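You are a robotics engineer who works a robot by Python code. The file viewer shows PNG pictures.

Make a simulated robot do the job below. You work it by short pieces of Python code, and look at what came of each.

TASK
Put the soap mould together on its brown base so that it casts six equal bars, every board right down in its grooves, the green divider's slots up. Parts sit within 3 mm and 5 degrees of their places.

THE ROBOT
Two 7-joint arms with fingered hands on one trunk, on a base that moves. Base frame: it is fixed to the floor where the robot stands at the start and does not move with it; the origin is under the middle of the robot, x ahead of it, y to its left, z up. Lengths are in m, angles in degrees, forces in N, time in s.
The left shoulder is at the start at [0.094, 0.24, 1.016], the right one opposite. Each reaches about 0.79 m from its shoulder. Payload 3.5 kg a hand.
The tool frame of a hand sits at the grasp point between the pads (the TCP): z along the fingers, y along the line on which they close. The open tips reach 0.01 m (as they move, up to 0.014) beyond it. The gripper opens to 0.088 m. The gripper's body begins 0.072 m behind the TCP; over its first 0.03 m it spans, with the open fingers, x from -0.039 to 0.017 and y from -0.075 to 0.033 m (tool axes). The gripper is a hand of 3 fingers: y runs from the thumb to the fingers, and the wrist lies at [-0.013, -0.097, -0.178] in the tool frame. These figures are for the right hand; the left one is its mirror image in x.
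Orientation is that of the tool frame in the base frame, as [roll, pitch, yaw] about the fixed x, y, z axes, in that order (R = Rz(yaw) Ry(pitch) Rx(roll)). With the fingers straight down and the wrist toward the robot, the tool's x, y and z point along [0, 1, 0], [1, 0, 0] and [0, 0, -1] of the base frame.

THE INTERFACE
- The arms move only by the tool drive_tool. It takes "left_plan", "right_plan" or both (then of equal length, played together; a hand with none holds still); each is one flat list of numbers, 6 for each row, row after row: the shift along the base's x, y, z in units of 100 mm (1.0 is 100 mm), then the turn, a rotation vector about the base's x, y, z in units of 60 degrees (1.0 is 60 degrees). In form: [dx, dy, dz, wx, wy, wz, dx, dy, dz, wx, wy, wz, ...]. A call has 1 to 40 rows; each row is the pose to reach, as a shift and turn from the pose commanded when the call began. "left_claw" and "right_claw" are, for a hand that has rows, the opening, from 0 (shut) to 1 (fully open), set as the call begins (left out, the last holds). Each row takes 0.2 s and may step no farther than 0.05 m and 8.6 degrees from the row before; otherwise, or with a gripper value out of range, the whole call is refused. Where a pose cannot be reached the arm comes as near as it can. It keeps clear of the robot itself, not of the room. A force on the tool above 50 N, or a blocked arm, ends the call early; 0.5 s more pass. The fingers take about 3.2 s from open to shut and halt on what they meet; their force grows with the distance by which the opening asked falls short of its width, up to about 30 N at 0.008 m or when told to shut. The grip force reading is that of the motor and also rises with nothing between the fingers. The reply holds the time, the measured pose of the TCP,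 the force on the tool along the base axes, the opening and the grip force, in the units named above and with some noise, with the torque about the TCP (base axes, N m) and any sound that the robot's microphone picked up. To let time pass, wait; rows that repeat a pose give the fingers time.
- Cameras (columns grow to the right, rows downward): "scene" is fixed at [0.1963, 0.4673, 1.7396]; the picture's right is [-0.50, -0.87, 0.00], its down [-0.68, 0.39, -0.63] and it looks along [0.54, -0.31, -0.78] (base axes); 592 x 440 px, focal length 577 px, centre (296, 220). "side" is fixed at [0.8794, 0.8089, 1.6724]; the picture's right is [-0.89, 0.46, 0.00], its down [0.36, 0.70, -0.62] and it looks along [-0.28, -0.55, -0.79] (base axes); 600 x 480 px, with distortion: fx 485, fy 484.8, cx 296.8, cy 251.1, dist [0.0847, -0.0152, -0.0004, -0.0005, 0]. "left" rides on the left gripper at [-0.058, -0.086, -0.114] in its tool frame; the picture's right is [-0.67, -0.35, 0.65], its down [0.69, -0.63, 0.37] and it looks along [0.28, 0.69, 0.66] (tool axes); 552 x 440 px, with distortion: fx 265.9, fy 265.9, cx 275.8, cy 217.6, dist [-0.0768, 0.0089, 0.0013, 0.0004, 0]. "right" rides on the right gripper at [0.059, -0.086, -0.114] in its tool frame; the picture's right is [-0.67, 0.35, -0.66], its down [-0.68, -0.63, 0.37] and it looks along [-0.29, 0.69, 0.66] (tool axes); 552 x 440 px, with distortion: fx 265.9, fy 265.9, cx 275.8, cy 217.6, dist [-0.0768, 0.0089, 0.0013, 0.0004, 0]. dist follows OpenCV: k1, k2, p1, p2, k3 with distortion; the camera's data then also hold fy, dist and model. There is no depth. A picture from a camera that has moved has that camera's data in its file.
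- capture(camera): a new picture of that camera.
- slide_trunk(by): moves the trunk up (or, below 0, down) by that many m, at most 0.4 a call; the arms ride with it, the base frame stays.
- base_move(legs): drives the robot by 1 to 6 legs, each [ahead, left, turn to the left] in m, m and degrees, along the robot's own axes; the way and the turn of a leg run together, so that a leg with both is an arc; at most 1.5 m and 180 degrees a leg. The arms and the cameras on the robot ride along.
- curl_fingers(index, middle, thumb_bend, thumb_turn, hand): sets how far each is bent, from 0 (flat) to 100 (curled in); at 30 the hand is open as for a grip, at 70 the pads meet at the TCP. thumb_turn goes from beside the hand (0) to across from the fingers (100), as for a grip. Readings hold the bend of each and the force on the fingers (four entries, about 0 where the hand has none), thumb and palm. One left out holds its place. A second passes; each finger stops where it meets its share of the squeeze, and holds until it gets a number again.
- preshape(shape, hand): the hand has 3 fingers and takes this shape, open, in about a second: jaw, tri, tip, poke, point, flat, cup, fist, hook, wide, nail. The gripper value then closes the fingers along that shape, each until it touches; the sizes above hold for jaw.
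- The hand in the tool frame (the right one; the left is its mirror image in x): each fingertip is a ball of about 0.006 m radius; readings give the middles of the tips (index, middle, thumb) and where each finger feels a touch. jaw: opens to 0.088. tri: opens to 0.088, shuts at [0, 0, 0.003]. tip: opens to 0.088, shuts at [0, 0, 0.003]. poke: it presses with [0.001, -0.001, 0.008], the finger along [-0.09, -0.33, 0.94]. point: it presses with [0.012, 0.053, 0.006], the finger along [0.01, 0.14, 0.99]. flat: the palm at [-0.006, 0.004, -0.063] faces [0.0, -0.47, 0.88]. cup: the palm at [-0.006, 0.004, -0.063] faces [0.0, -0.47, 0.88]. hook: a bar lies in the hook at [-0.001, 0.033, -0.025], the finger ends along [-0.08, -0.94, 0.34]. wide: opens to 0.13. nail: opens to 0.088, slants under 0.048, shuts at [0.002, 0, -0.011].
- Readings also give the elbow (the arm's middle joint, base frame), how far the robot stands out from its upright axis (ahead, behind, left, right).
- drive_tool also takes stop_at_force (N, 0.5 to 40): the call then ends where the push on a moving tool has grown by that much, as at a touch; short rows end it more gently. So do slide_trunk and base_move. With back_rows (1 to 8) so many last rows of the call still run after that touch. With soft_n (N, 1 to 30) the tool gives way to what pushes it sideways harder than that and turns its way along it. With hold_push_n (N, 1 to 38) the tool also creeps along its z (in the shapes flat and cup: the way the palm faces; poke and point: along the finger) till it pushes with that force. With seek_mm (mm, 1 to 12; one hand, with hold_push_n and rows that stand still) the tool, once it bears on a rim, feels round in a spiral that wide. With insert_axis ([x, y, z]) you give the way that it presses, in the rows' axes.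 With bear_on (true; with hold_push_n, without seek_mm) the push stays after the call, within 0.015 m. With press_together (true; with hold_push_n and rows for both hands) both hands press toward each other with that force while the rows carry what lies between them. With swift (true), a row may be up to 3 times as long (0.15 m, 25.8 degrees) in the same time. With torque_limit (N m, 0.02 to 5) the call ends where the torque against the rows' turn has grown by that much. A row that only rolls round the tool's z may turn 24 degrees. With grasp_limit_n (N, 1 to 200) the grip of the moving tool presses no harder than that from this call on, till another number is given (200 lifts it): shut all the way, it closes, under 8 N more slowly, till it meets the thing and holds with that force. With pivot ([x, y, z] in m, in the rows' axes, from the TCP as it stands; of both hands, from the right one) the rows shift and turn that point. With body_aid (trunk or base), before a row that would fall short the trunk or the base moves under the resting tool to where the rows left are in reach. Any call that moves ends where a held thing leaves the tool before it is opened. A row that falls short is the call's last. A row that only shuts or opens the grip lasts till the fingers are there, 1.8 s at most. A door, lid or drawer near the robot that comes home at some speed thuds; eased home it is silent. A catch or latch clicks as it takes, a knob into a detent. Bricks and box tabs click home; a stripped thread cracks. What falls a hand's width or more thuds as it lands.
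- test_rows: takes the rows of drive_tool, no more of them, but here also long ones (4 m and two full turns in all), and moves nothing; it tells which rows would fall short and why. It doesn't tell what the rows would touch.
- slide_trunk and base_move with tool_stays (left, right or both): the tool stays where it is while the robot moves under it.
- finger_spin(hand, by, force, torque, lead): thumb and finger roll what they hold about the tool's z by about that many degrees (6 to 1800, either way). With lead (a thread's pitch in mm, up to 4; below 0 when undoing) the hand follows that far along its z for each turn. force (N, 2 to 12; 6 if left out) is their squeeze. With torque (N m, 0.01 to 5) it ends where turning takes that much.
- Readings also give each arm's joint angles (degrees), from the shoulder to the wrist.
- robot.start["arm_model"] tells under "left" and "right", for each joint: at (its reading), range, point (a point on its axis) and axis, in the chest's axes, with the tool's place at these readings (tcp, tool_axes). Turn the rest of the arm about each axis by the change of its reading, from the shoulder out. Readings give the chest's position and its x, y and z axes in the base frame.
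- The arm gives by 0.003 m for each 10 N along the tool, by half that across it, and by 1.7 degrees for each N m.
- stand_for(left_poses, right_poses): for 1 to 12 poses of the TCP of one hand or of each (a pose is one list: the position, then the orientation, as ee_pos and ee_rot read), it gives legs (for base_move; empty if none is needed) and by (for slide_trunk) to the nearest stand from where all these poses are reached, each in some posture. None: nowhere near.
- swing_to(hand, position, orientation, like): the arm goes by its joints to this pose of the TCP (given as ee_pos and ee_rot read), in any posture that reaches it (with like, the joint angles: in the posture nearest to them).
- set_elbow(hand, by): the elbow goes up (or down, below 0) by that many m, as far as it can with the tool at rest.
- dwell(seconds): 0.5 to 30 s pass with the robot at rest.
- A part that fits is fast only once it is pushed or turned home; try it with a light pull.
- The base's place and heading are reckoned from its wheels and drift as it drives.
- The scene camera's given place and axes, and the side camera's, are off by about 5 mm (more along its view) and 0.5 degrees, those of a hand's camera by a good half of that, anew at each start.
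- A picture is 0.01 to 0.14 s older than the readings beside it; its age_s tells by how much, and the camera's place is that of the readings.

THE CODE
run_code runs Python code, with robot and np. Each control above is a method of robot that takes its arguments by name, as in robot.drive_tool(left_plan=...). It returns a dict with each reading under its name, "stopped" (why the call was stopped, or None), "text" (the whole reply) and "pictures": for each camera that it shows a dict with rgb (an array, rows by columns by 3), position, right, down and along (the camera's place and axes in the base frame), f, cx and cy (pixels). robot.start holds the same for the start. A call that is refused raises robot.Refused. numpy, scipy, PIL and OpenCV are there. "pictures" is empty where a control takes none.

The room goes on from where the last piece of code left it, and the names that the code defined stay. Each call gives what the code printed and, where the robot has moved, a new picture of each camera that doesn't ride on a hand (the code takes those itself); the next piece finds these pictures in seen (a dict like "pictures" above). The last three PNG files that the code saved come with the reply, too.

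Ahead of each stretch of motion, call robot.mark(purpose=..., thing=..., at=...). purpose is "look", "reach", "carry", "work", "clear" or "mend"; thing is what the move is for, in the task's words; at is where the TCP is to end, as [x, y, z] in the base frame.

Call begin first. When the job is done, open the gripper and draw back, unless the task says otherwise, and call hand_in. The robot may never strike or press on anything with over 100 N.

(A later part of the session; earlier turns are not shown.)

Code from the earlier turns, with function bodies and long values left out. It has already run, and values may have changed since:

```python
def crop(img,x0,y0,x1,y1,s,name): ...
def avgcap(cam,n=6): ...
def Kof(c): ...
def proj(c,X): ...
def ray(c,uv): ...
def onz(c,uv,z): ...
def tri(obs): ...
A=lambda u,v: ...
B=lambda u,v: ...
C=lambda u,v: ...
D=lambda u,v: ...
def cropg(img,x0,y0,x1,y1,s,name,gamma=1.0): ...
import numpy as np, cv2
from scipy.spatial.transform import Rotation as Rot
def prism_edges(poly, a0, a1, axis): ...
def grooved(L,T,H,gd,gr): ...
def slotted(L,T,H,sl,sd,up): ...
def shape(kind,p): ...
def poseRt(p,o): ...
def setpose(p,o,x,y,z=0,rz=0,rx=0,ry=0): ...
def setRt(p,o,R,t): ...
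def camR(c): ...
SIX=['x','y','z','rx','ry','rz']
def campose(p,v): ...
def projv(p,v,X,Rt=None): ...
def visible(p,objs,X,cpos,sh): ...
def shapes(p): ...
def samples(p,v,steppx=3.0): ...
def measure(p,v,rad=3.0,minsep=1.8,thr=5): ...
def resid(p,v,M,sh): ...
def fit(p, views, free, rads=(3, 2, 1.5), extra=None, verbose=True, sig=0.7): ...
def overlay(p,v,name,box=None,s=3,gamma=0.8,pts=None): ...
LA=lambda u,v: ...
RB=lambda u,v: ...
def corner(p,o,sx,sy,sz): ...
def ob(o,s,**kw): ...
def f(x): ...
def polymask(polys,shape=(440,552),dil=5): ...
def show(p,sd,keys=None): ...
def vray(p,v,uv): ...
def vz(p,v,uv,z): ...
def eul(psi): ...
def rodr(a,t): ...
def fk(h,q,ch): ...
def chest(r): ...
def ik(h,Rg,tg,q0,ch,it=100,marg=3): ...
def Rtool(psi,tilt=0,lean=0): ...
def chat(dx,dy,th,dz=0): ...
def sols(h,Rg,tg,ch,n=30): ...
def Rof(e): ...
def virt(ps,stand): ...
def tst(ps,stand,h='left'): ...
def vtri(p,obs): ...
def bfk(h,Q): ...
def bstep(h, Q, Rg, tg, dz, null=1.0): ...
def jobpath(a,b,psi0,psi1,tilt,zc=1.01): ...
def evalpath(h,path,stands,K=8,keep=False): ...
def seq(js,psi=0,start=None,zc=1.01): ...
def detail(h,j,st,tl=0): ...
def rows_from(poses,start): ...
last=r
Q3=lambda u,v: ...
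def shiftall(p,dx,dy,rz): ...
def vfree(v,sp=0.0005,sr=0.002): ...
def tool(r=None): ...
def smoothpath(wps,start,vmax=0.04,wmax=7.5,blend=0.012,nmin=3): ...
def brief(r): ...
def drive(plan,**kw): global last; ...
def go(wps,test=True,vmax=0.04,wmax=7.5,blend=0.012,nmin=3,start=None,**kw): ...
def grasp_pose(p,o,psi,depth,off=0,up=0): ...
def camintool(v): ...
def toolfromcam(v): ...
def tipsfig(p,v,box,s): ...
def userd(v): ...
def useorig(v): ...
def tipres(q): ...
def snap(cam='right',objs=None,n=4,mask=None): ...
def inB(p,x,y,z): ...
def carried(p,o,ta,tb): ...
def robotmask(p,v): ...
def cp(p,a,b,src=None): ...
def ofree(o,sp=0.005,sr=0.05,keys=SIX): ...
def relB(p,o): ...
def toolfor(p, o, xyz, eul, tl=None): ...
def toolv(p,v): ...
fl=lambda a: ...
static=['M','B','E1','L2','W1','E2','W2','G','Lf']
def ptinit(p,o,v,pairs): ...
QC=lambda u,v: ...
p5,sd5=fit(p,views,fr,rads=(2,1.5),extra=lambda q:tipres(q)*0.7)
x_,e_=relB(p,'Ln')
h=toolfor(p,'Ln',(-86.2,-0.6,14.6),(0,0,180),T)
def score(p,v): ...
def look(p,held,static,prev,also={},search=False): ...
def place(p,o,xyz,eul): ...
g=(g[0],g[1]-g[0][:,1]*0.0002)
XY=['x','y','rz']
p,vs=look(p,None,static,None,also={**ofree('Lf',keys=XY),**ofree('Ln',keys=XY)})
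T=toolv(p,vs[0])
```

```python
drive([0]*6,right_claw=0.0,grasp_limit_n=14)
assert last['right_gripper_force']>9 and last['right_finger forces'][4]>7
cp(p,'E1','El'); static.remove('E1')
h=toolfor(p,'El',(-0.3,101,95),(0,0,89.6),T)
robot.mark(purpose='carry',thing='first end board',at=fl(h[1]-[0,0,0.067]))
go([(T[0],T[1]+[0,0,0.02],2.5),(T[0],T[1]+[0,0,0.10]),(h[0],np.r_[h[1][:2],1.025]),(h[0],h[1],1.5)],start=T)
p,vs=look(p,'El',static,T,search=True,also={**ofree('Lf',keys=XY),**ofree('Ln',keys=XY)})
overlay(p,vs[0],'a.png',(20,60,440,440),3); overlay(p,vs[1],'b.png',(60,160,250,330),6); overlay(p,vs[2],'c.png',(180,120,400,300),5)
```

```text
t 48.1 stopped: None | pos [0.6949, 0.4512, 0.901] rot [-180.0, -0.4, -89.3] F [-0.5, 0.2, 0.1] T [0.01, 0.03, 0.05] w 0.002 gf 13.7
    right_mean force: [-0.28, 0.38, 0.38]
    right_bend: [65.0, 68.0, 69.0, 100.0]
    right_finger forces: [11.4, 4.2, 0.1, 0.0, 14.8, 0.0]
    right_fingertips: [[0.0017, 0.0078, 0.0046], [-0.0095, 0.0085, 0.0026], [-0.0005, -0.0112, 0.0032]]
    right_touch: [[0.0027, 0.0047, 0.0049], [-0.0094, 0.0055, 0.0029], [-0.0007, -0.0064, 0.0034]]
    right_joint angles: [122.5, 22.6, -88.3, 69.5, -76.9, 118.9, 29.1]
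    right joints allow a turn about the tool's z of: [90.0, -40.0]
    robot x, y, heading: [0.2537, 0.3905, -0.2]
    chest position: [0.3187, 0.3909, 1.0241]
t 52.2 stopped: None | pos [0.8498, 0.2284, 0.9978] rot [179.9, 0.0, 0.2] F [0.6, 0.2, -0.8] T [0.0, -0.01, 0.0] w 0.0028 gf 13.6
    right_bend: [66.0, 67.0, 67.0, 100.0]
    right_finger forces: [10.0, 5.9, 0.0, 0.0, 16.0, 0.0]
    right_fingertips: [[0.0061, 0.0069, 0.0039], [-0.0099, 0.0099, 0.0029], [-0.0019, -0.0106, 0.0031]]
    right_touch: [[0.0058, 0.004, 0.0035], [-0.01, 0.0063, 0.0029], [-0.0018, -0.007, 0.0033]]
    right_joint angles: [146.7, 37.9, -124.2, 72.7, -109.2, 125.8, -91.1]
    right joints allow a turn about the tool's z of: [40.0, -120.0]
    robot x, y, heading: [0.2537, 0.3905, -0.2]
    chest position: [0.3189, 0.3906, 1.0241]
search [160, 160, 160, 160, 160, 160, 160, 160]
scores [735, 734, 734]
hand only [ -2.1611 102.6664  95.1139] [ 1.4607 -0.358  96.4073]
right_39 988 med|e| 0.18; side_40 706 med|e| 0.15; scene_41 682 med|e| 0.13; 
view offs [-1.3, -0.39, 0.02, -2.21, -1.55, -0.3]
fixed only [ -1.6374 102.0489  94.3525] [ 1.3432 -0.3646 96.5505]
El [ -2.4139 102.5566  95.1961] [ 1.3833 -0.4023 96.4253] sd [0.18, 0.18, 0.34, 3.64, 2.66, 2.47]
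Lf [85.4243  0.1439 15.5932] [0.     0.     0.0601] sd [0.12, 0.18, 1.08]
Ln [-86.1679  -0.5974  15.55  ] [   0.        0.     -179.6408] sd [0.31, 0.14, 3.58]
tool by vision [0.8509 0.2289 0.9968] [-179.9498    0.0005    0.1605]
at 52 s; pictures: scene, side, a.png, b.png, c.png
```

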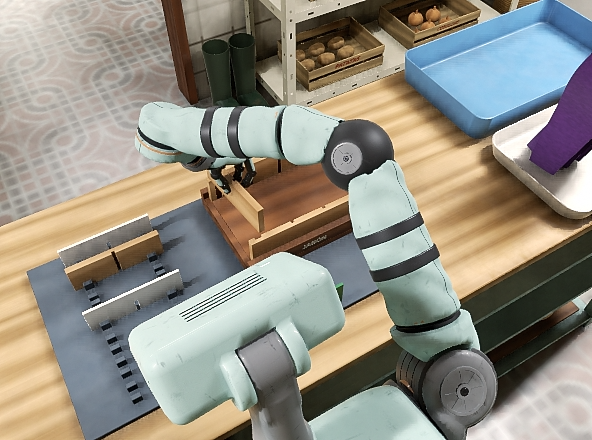

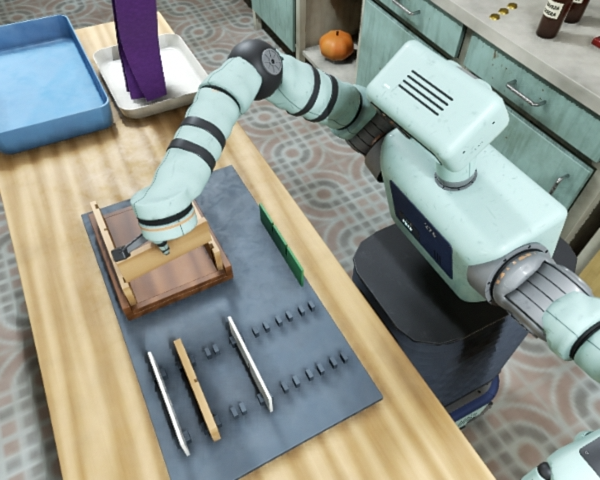

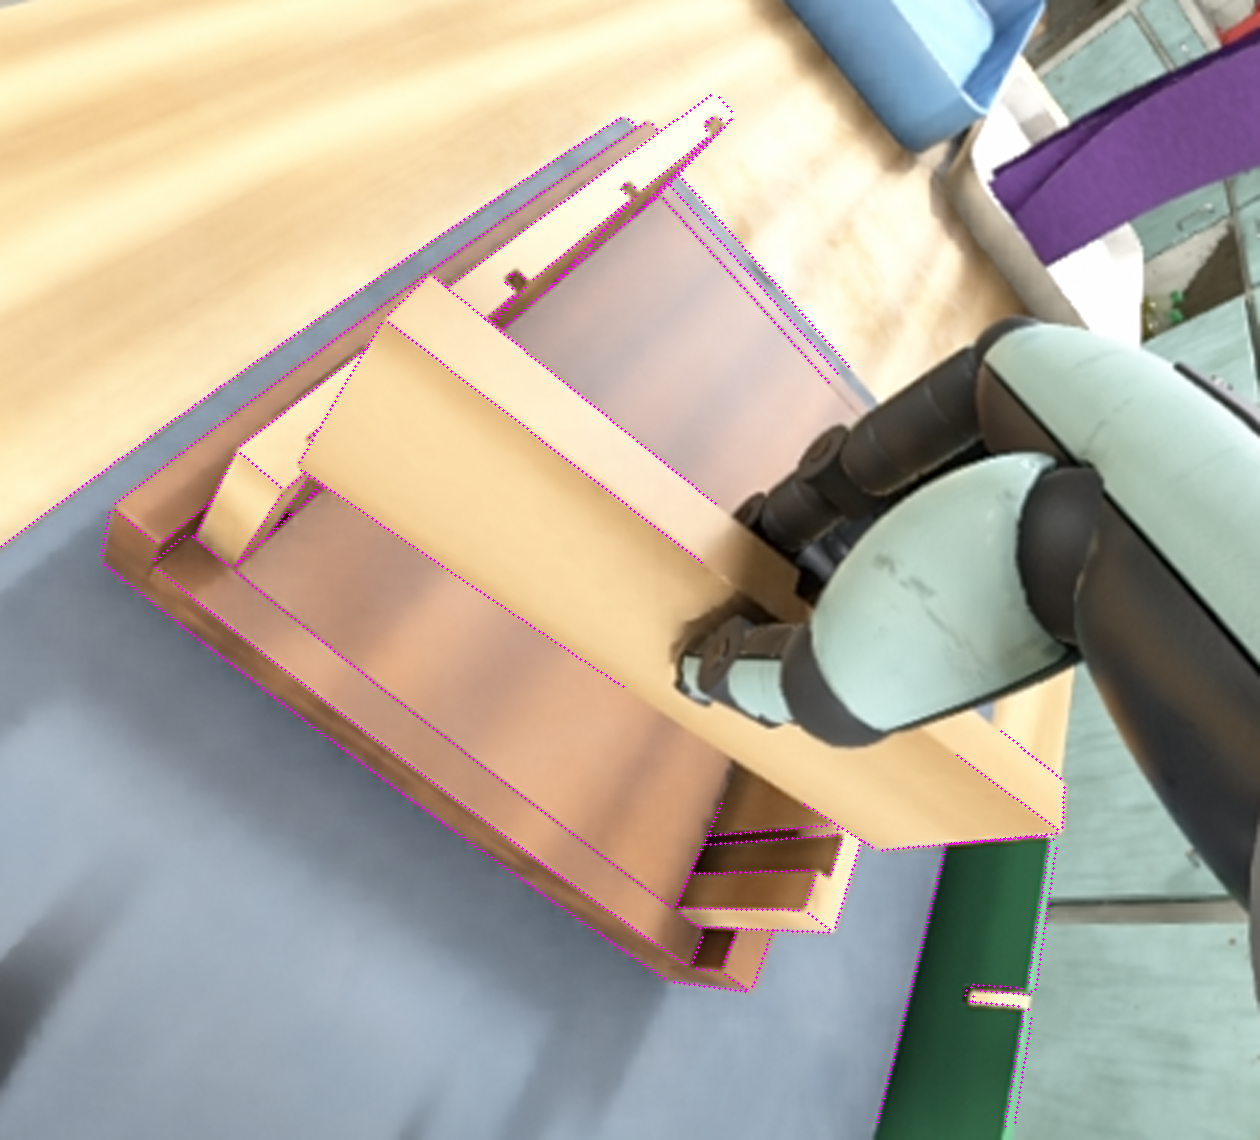

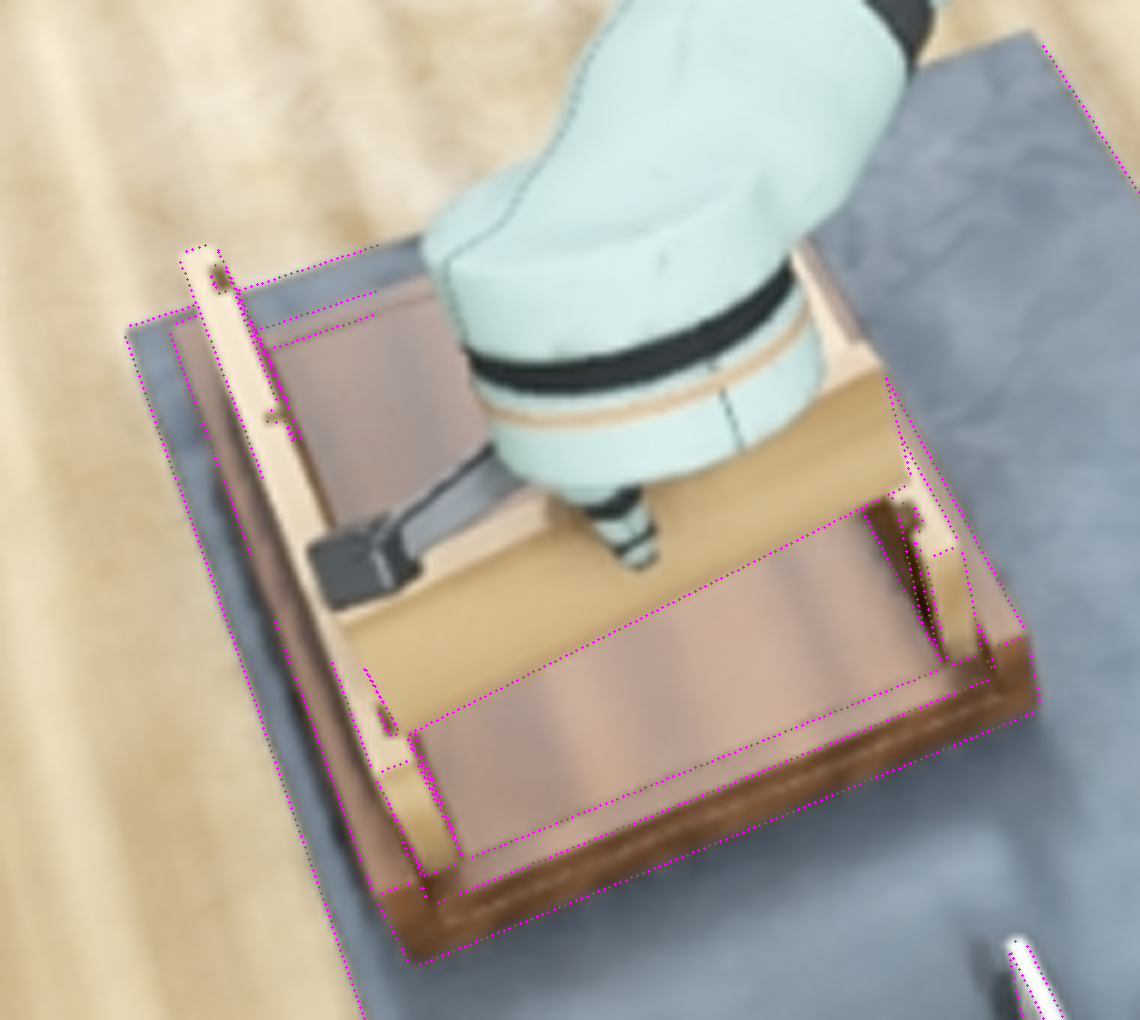

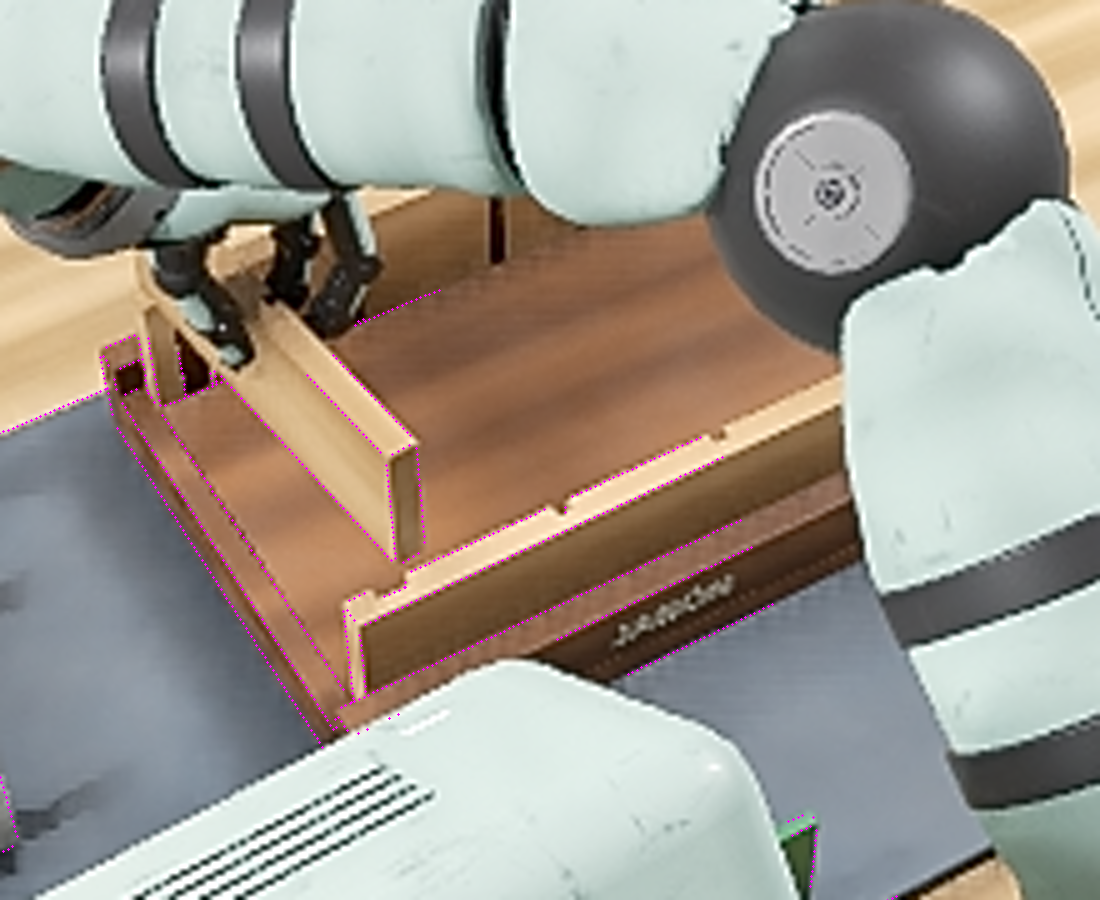

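```python
def locB(p,o,x):
    R,t=poseRt(p,o); RB,tB=poseRt(p,'B'); return RB.T@(R@np.array(x)+t-tB)*1e3
def grooves(p,y):
    gx=-p['LT']/2+p['gd']; return locB(p,'Lf',(gx,y,p['LH'])),locB(p,'Ln',(gx,-y,p['LH']))
def crosstarget(p,y,yaw0):
    a,b=grooves(p,y); c=(a+b)/2; return c,yaw0+np.degrees(np.arctan2(a[1]-b[1],a[0]-b[0]))
def report(p,o,y):
    a,b=grooves(p,y); L=p[o[0]+'L']/2; e=sorted([locB(p,o,(0,s*L,0)) for s in (1,-1)],key=lambda x:-x[0])
    print('far end - groove',(e[0]-a).round(2),' near end - groove',(e[1]-b).round(2),'grooves',a.round(2),b.round(2))
T=toolv(p,vs[0]); report(p,'El',p['wy']); c,yw=crosstarget(p,p['wy'],90); print(c,yw)
h=toolfor(p,'El',c+[0,0,2.5],(0,0,yw),T); print('aim',h[1],Rot.from_matrix(h[0]).as_euler('xyz',degrees=True))
go([toolfor(p,'El',c+[0,0,6],(0,0,yw),T),h],start=T,vmax=0.004,wmax=2.5,blend=0.001)
WF={**ofree('Lf',0.0004,0.003,keys=XY),**ofree('Ln',0.0004,0.003,keys=XY)}
p,vs=look(p,'El',static,T,also=WF); report(p,'El',p['wy'])
overlay(p,vs[0],'a.png',(70,140,190,260),9); overlay(p,vs[0],'b.png',(240,290,380,400),9)
```

```text
far end - groove [-3.57 10.69 10.12]  near end - groove [ 0.22 -7.32 14.2 ] grooves [ 84.26 101.24  83.06] [-85.74 100.5   83.02]
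[ -0.7417 100.8686  83.0373] 90.2479038411895
aim [0.8514 0.227  0.9873] [179.8065  -1.4193  -6.0187]
t 53.6 stopped: None | pos [0.8524, 0.2267, 0.9864] rot [179.9, -1.6, -6.1] F [0.8, -0.6, -1.0] T [0.02, 0.0, -0.03] w 0.0028 gf 14.5
    right_bend: [66.0, 67.0, 67.0, 100.0]
    right_finger forces: [10.5, 5.1, 0.0, 0.0, 15.7, 0.0]
    right_fingertips: [[0.0061, 0.0069, 0.0039], [-0.0097, 0.0076, 0.0031], [-0.0014, -0.0106, 0.003]]
    right_touch: [[0.006, 0.0039, 0.0044], [-0.0103, 0.0059, 0.0029], [-0.0012, -0.0072, 0.0036]]
    right_joint angles: [145.2, 37.1, -124.5, 71.4, -108.9, 127.3, -86.0]
    right joints allow a turn about the tool's z of: [50.0, -120.0]
    robot x, y, heading: [0.2537, 0.3905, -0.2]
    chest position: [0.3189, 0.3907, 1.0241]
scores [778, 778, 778]
hand only [  0.7815 100.8057  85.2367] [-0.7767 -0.0548 89.4626]
right_42 1031 med|e| 0.18; side_43 698 med|e| 0.14; scene_44 660 med|e| 0.13; 
view offs [0.25, 0.05, -0.08, 0.73, 0.78, -0.55]
fixed only [  1.3541 100.4397  84.9575] [-1.2926 -0.1549 89.6954]
El [  0.9955 100.7032  85.0376] [-0.6986 -0.047  89.4942] sd [0.16, 0.15, 0.31, 3.53, 2.57, 2.4]
Lf [85.7436  0.0448 15.5932] [0.     0.     0.0893] sd [0.1, 0.18, 0.95]
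Ln [-86.0999  -0.6681  15.55  ] [   0.        0.     -179.7198] sd [0.21, 0.13, 2.18]
tool by vision [0.8522 0.2266 0.9867] [179.8493  -1.5646  -6.0678]
far end - groove [ 0.12 -1.17  3.  ]  near end - groove [2.88 1.01 1.  ] grooves [ 84.52 101.14  83.06] [-85.53 100.43  83.02]
at 54 s; pictures: scene, side, a.png, b.png
```

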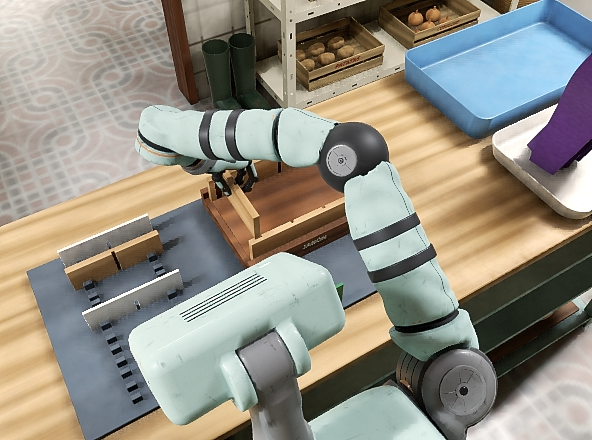

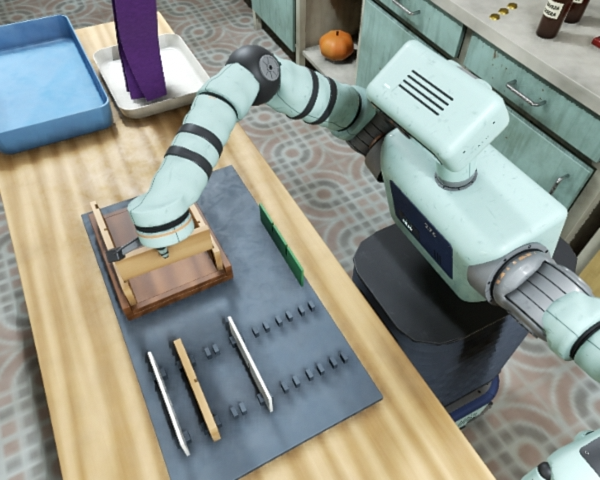

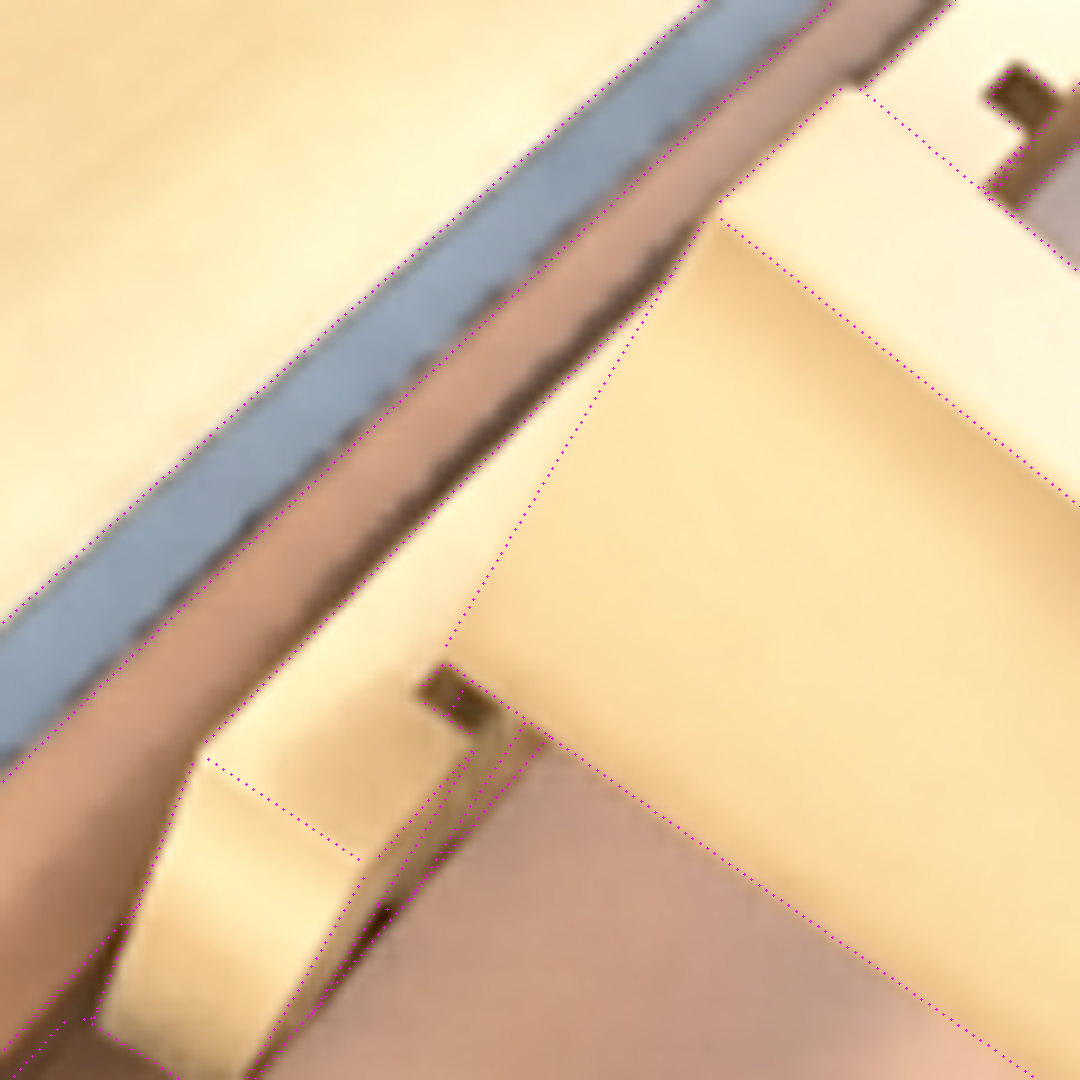

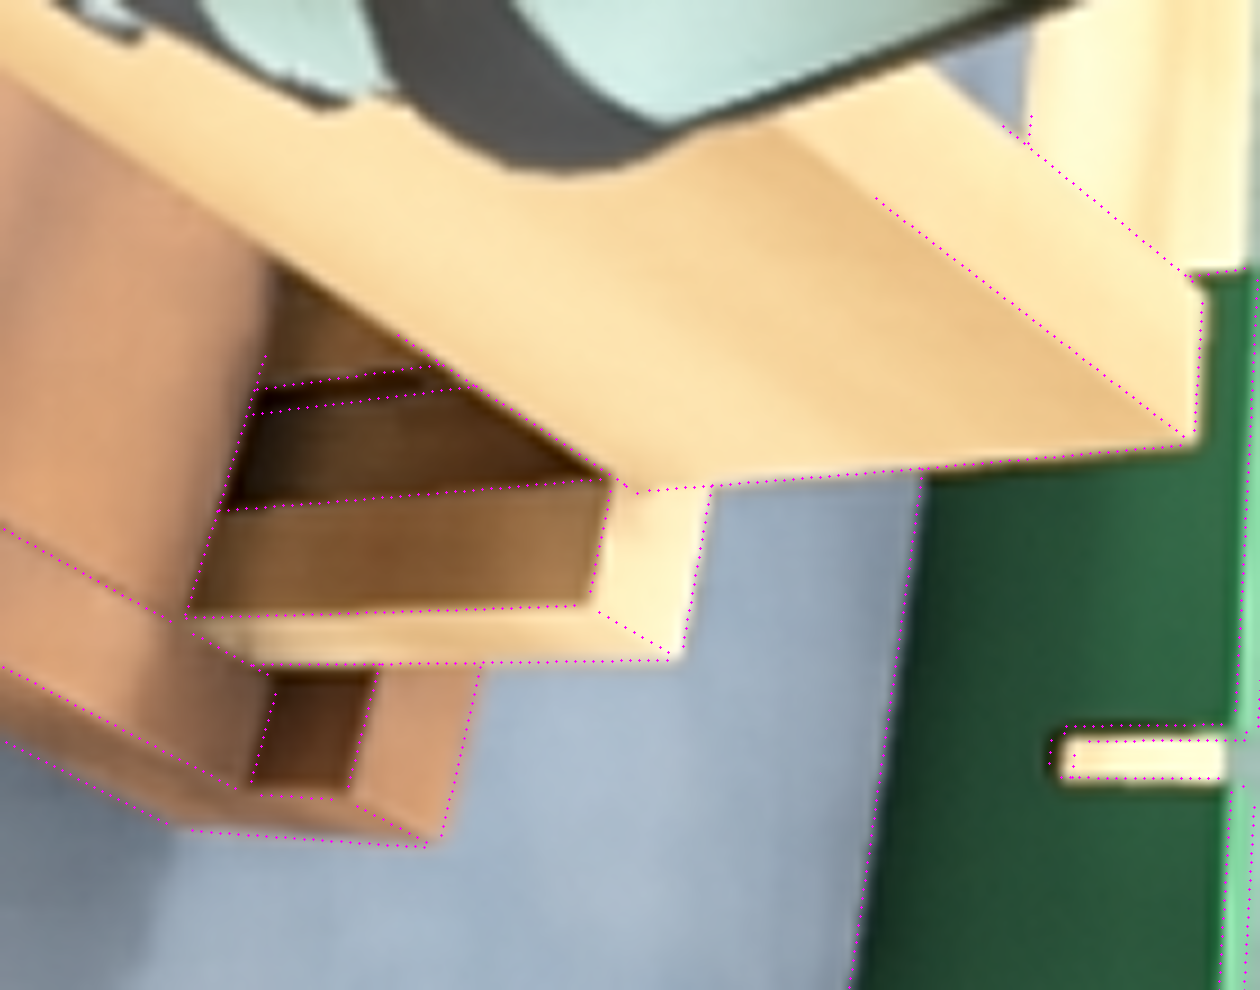

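```python
T=toolv(p,vs[0]); c,yw=crosstarget(p,p['wy'],90)
h=toolfor(p,'El',c+[0,0.1,1.0],(0,0,yw),T); print('aim',h[1],Rot.from_matrix(h[0]).as_euler('xyz',degrees=True))
go([h],start=T,vmax=0.002,wmax=1,nmin=2)
v8=vs
p,vs=look(p,'El',static,T,also=WF); report(p,'El',p['wy'])
overlay(p,vs[0],'a.png',(70,140,190,260),9); overlay(p,vs[0],'b.png',(240,290,380,400),9)
```

```text
aim [0.8512 0.2268 0.9857] [179.7323  -0.8742  -5.3211]
t 54.5 stopped: None | pos [0.8515, 0.2258, 0.9867] rot [179.4, -0.8, -5.5] F [0.3, 0.7, -0.2] T [0.0, 0.01, 0.03] w 0.0025 gf 14.3
    right_bend: [66.0, 68.0, 67.0, 100.0]
    right_finger forces: [10.9, 4.2, 0.1, 0.0, 15.0, 0.0]
    right_fingertips: [[0.0061, 0.0069, 0.0039], [-0.0097, 0.0076, 0.0031], [0.0002, -0.011, 0.0029]]
    right_touch: [[0.0065, 0.0042, 0.004], [-0.0099, 0.0049, 0.0037], [-0.0003, -0.0074, 0.0028]]
    right_joint angles: [145.2, 36.9, -124.8, 71.4, -108.8, 127.5, -87.1]
    right joints allow a turn about the tool's z of: [50.0, -120.0]
    robot x, y, heading: [0.2537, 0.3905, -0.2]
    chest position: [0.3189, 0.3911, 1.0239]
scores [790, 790, 790]
hand only [  0.5929 100.7095  84.0802] [-0.0867 -0.1026 85.7623]
right_45 1040 med|e| 0.18; side_46 697 med|e| 0.15; scene_47 661 med|e| 0.12; 
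view offs [0.49, -0.13, 0.68, -5.76, -7.42, -0.06]
fixed only [  0.0636 100.432   83.9188] [-0.3083 -0.4323 85.8451]
El [  0.5853 100.6062  84.0215] [-0.0938 -0.1421 85.7871] sd [0.15, 0.15, 0.29, 3.44, 2.5, 2.52]
Lf [85.793   0.0714 15.5932] [0.     0.     0.0863] sd [0.1, 0.18, 0.95]
Ln [-86.0955  -0.6936  15.55  ] [   0.        0.     -179.7727] sd [0.21, 0.13, 2.21]
tool by vision [0.8513 0.2262 0.9857] [179.9144  -0.9496  -5.5595]
far end - groove [-0.56 -6.7   1.1 ]  near end - groove [2.59 6.35 0.87] grooves [ 84.58 101.16  83.06] [-85.43 100.4   83.02]
at 54 s; pictures: scene, side, a.png, b.png
```

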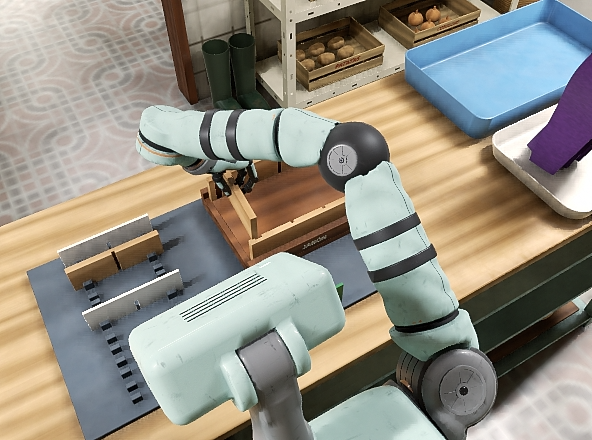

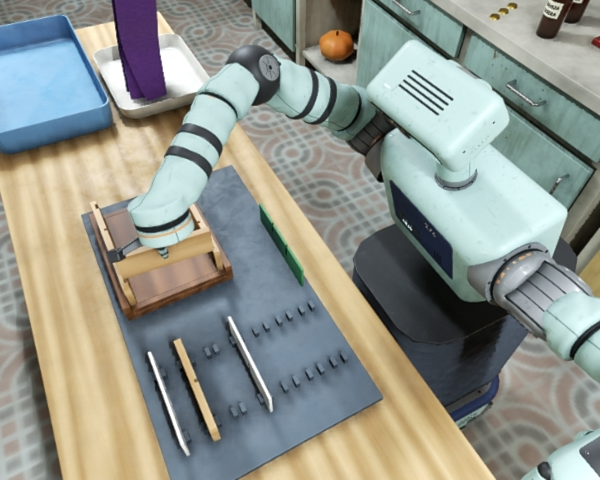

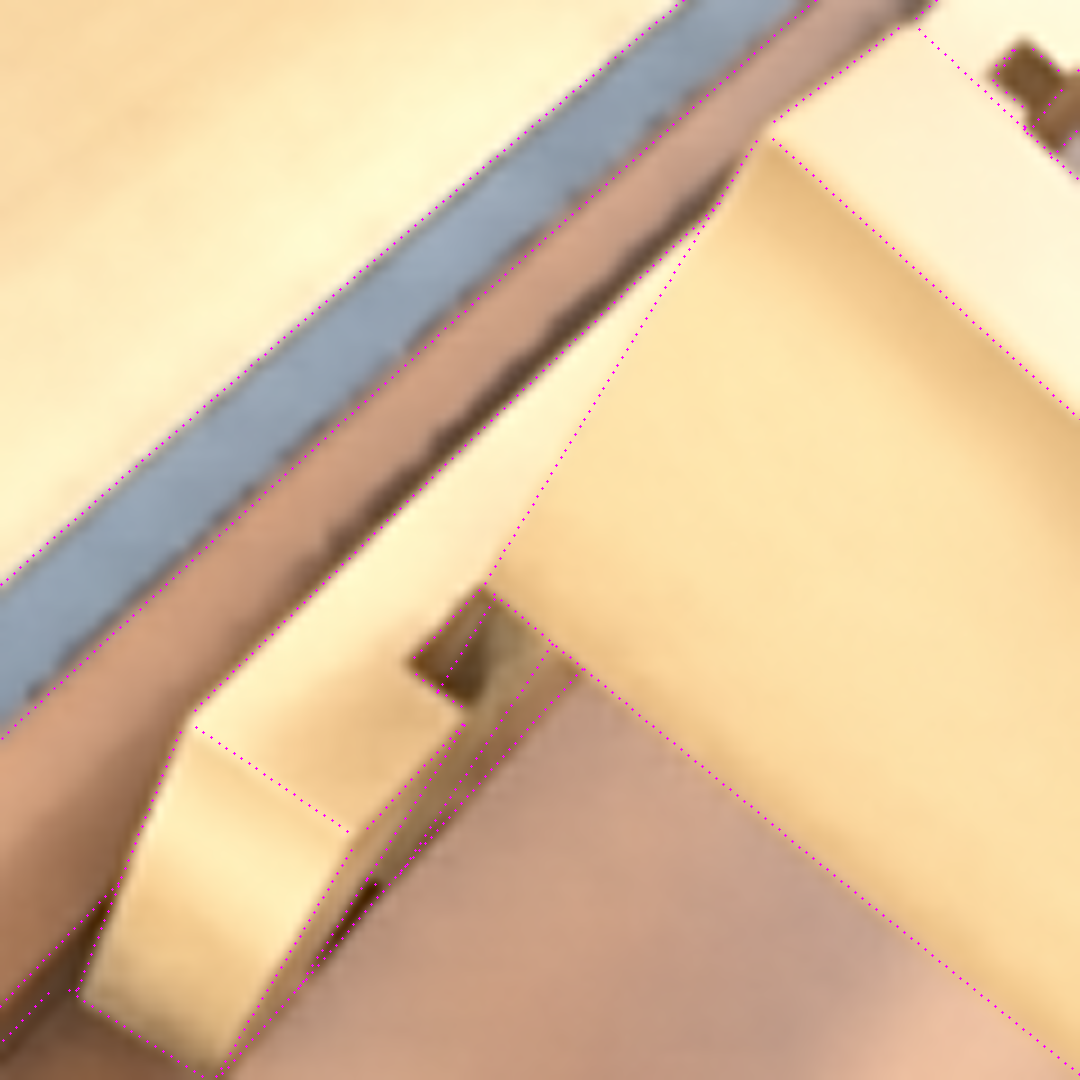

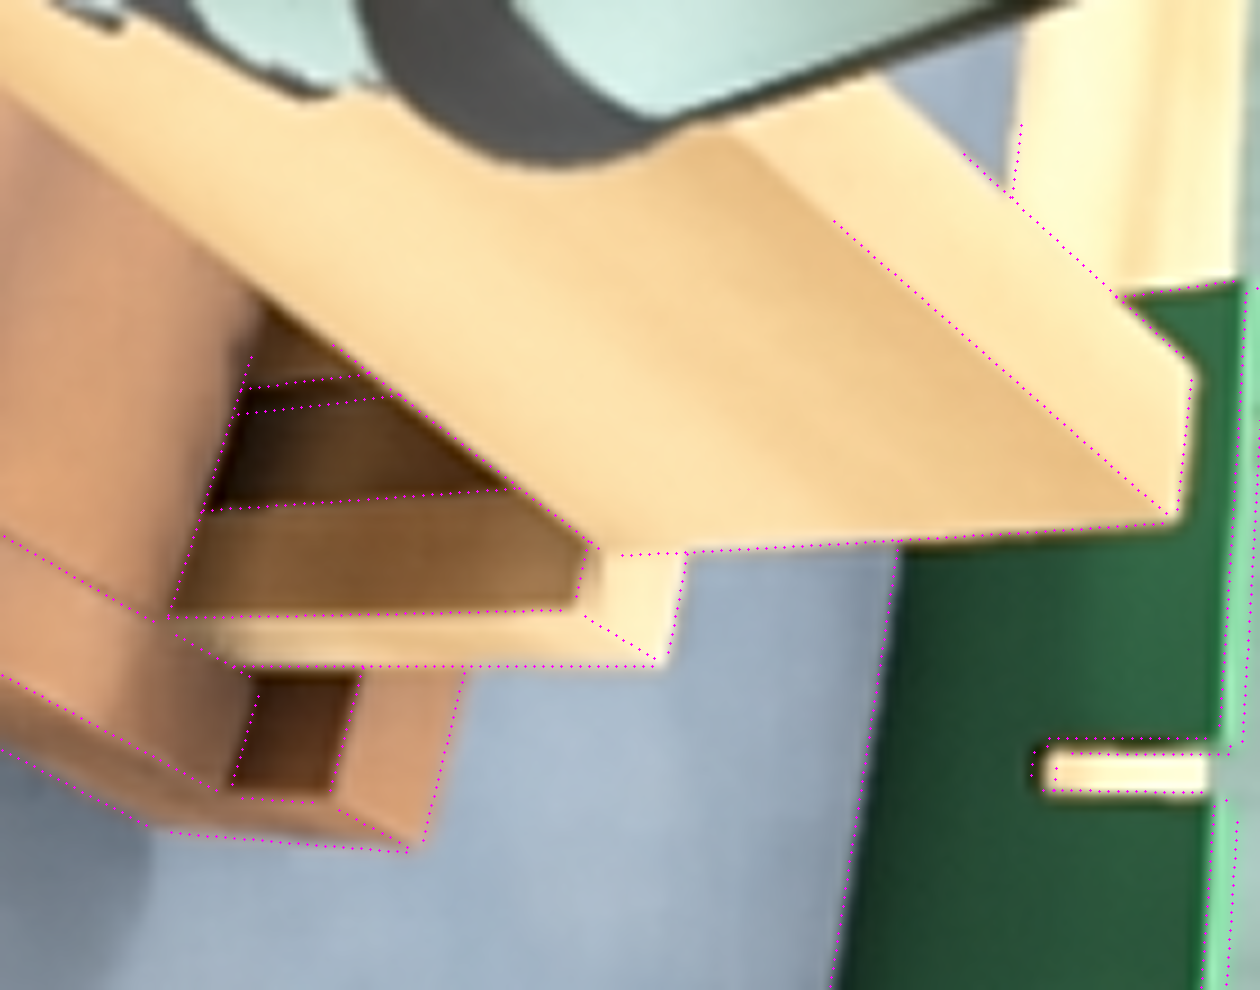

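```python
T=toolv(p,vs[0]); c,yw=crosstarget(p,p['wy'],90)
h=toolfor(p,'El',c+[0,0.1,0.9],(0,0,yw),T); print('aim',h[1],Rot.from_matrix(h[0]).as_euler('xyz',degrees=True))
go([h],start=T,vmax=0.002,wmax=2.5,nmin=2)
p,vs=look(p,'El',static,T,also=WF); report(p,'El',p['wy'])
overlay(p,vs[0],'a.png',(70,140,190,260),9); overlay(p,vs[0],'b.png',(240,290,380,400),9)
```

```text
aim [0.8505 0.2268 0.9856] [179.7698  -0.8597  -1.0881]
t 55.4 stopped: None | pos [0.8497, 0.2277, 0.9859] rot [179.5, -1.0, -1.1] F [-0.4, 0.0, -0.5] T [0.02, 0.05, 0.03] w 0.0024 gf 13.8
    right_bend: [65.0, 68.0, 67.0, 100.0]
    right_finger forces: [9.9, 3.5, 0.0, 0.1, 13.6, 0.1]
    right_fingertips: [[0.0043, 0.0081, 0.0053], [-0.0106, 0.0082, 0.0024], [0.0002, -0.011, 0.0029]]
    right_touch: [[0.0039, 0.0048, 0.0047], [-0.01, 0.004, 0.0028], [0.0006, -0.0067, 0.0025]]
    right_joint angles: [145.6, 38.2, -123.7, 74.3, -109.5, 124.8, -87.4]
    right joints allow a turn about the tool's z of: [50.0, -120.0]
    robot x, y, heading: [0.2537, 0.3905, -0.2]
    chest position: [0.3189, 0.3912, 1.0239]
scores [751, 751, 751]
hand only [ -0.3933 101.1781  83.1155] [ 0.2285  0.0748 89.4016]
right_48 1039 med|e| 0.19; side_49 708 med|e| 0.15; scene_50 665 med|e| 0.13; 
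view offs [-0.84, -1.51, 0.97, -7.2, 1.52, 2.28]
fixed only [ -0.8465 100.8174  82.7489] [ 0.1576 -0.0152 89.7139]
El [ -0.7382 101.1375  83.2618] [ 0.1074 -0.0064 89.4061] sd [0.15, 0.16, 0.3, 3.52, 2.57, 2.59]
Lf [85.4443  0.034  15.5932] [0.     0.     0.0744] sd [0.11, 0.18, 0.97]
Ln [-86.193   -0.5072  15.55  ] [   0.       0.    -179.703] sd [0.21, 0.13, 2.15]
tool by vision [0.8502 0.2271 0.9851] [179.6846  -0.8934  -1.4893]
far end - groove [-1.34 -0.86  0.05]  near end - groove [1.27 1.41 0.4 ] grooves [ 84.25 101.13  83.06] [-85.65 100.59  83.02]
at 55 s; pictures: scene, side, a.png, b.png
```

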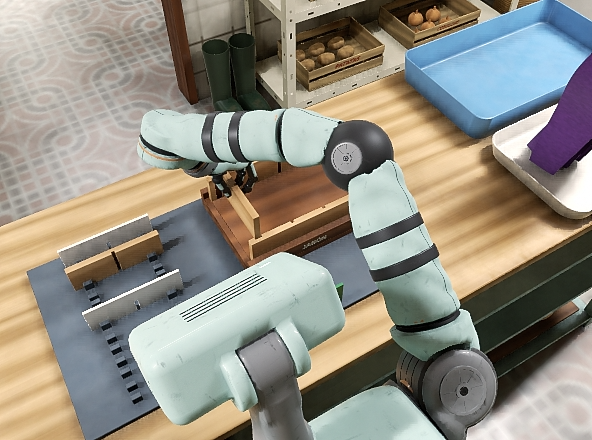

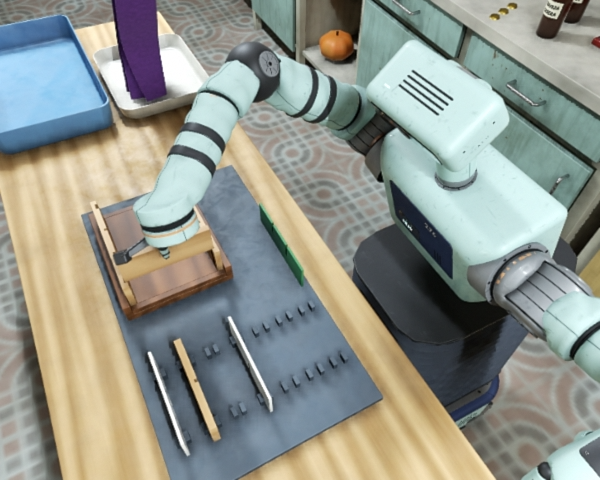

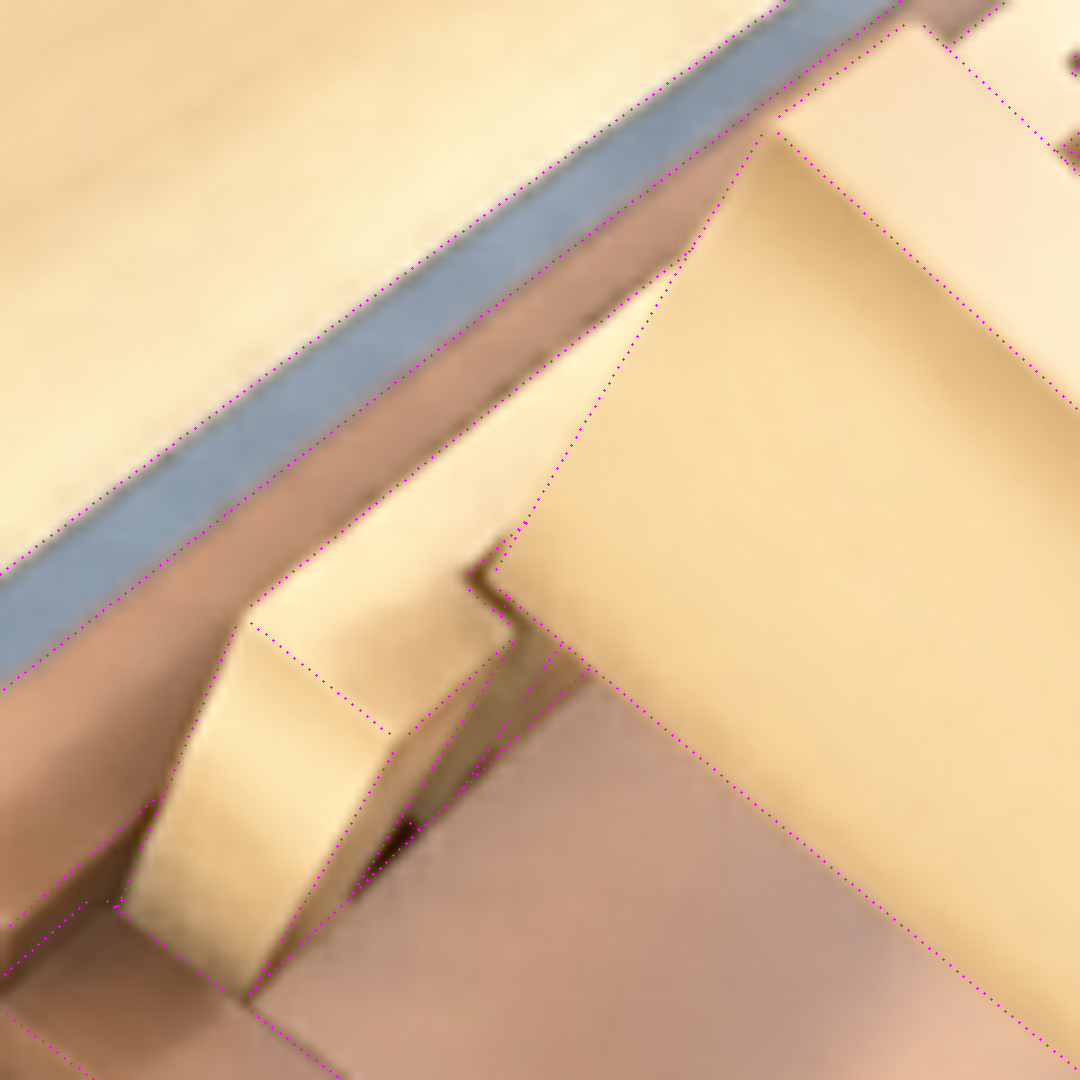

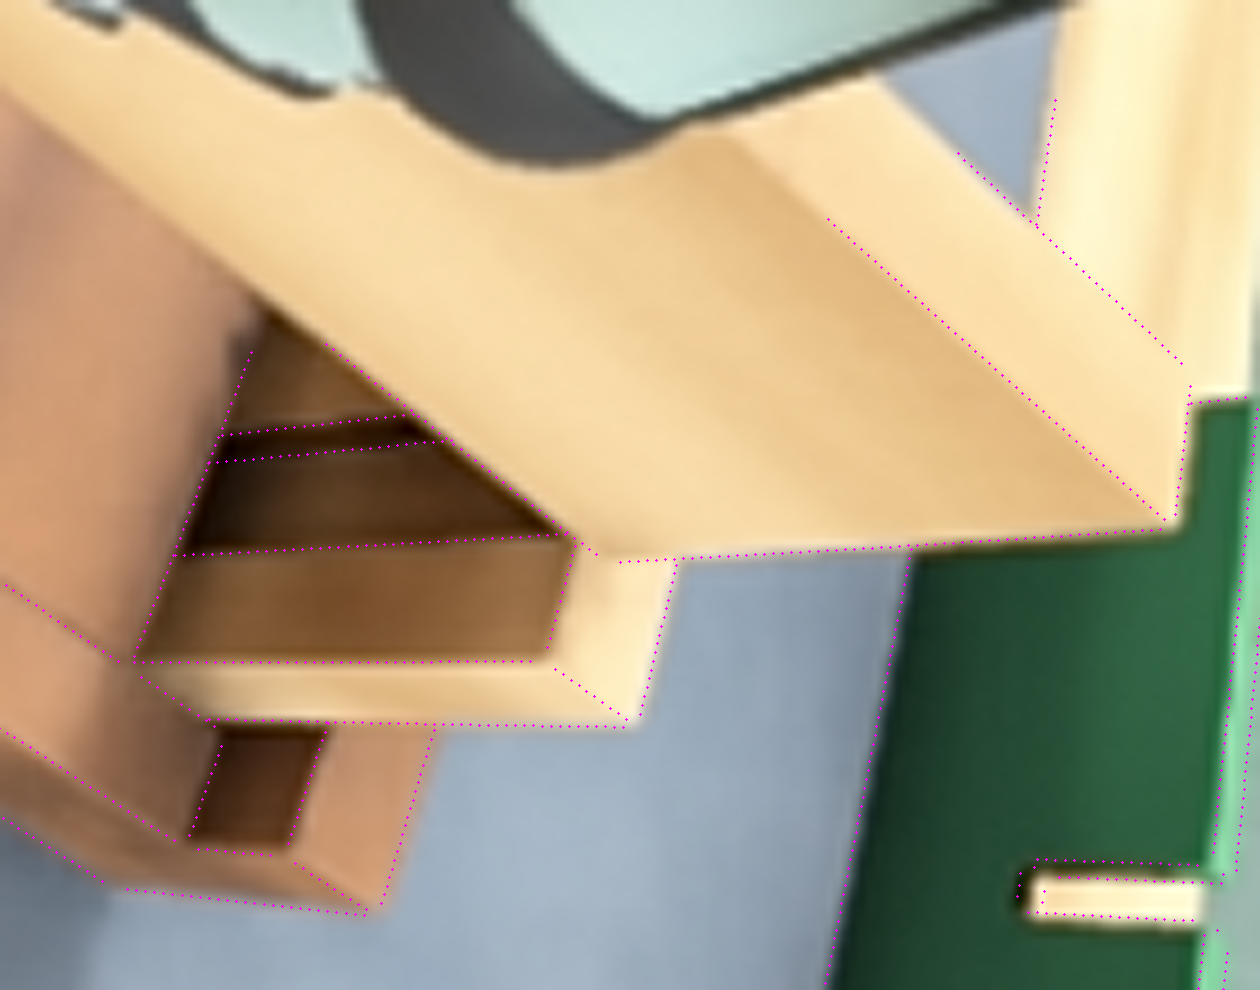

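```python
T=toolv(p,vs[0]); c,yw=crosstarget(p,p['wy'],90)
go([toolfor(p,'El',c+[0,0.1,0.3],(0,0,yw),T),toolfor(p,'El',c+[0,0.1,-5],(0,0,yw),T)],start=T,vmax=0.002,wmax=0.6,blend=0.0002,stop_at_force=4)
p,vs=look(p,'El',static,T,also=WF); report(p,'El',p['wy'])
overlay(p,vs[0],'a.png',(70,140,190,260),9); overlay(p,vs[0],'b.png',(240,290,380,400),9)
```

```text
t 57.1 stopped: None | pos [0.8504, 0.226, 0.9806] rot [179.6, -0.9, -0.5] F [-0.2, 0.2, -0.4] T [-0.01, 0.04, -0.02] w 0.0023 gf 13.9
    right_bend: [66.0, 69.0, 68.0, 100.0]
    right_finger forces: [12.6, 3.9, 0.0, 0.1, 16.3, 0.0]
    right_fingertips: [[0.003, 0.0071, 0.005], [-0.0106, 0.0082, 0.0024], [-0.0008, -0.0113, 0.0037]]
    right_touch: [[0.0026, 0.0038, 0.0046], [-0.0093, 0.0038, 0.0029], [-0.0008, -0.0091, 0.0023]]
    right_joint angles: [145.1, 38.6, -123.4, 75.2, -109.6, 123.9, -86.6]
    right joints allow a turn about the tool's z of: [50.0, -120.0]
    robot x, y, heading: [0.2537, 0.3905, -0.2]
    chest position: [0.319, 0.3912, 1.0239]
scores [751, 759, 759]
hand only [ -3.6777 102.6624  78.1891] [ 4.1214 -1.7656 88.1963]
right_51 1047 med|e| 0.19; side_52 709 med|e| 0.15; scene_53 662 med|e| 0.13; 
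view offs [-0.89, 0.7, -0.19, -0.97, 0.94, -1.9]
fixed only [ -3.8464 102.2945  77.8277] [ 4.0714 -1.8053 88.4802]
El [ -3.8407 102.55    78.2263] [ 4.0737 -1.8229 88.2349] sd [0.15, 0.15, 0.28, 3.72, 2.4, 2.92]
Lf [85.3733 -0.3725 15.5932] [0.     0.     0.1186] sd [0.11, 0.18, 0.96]
Ln [-86.1939  -0.5972  15.55  ] [   0.        0.     -179.7054] sd [0.2, 0.13, 2.15]
tool by vision [0.8503 0.2269 0.98  ] [179.6312  -0.7711  -0.4847]
far end - groove [ -4.53  -0.55 -10.77]  near end - groove [-1.6   4.43  1.15] grooves [ 84.1  100.72  83.06] [-85.65 100.5   83.02]
at 57 s; pictures: scene, side, a.png, b.png
```

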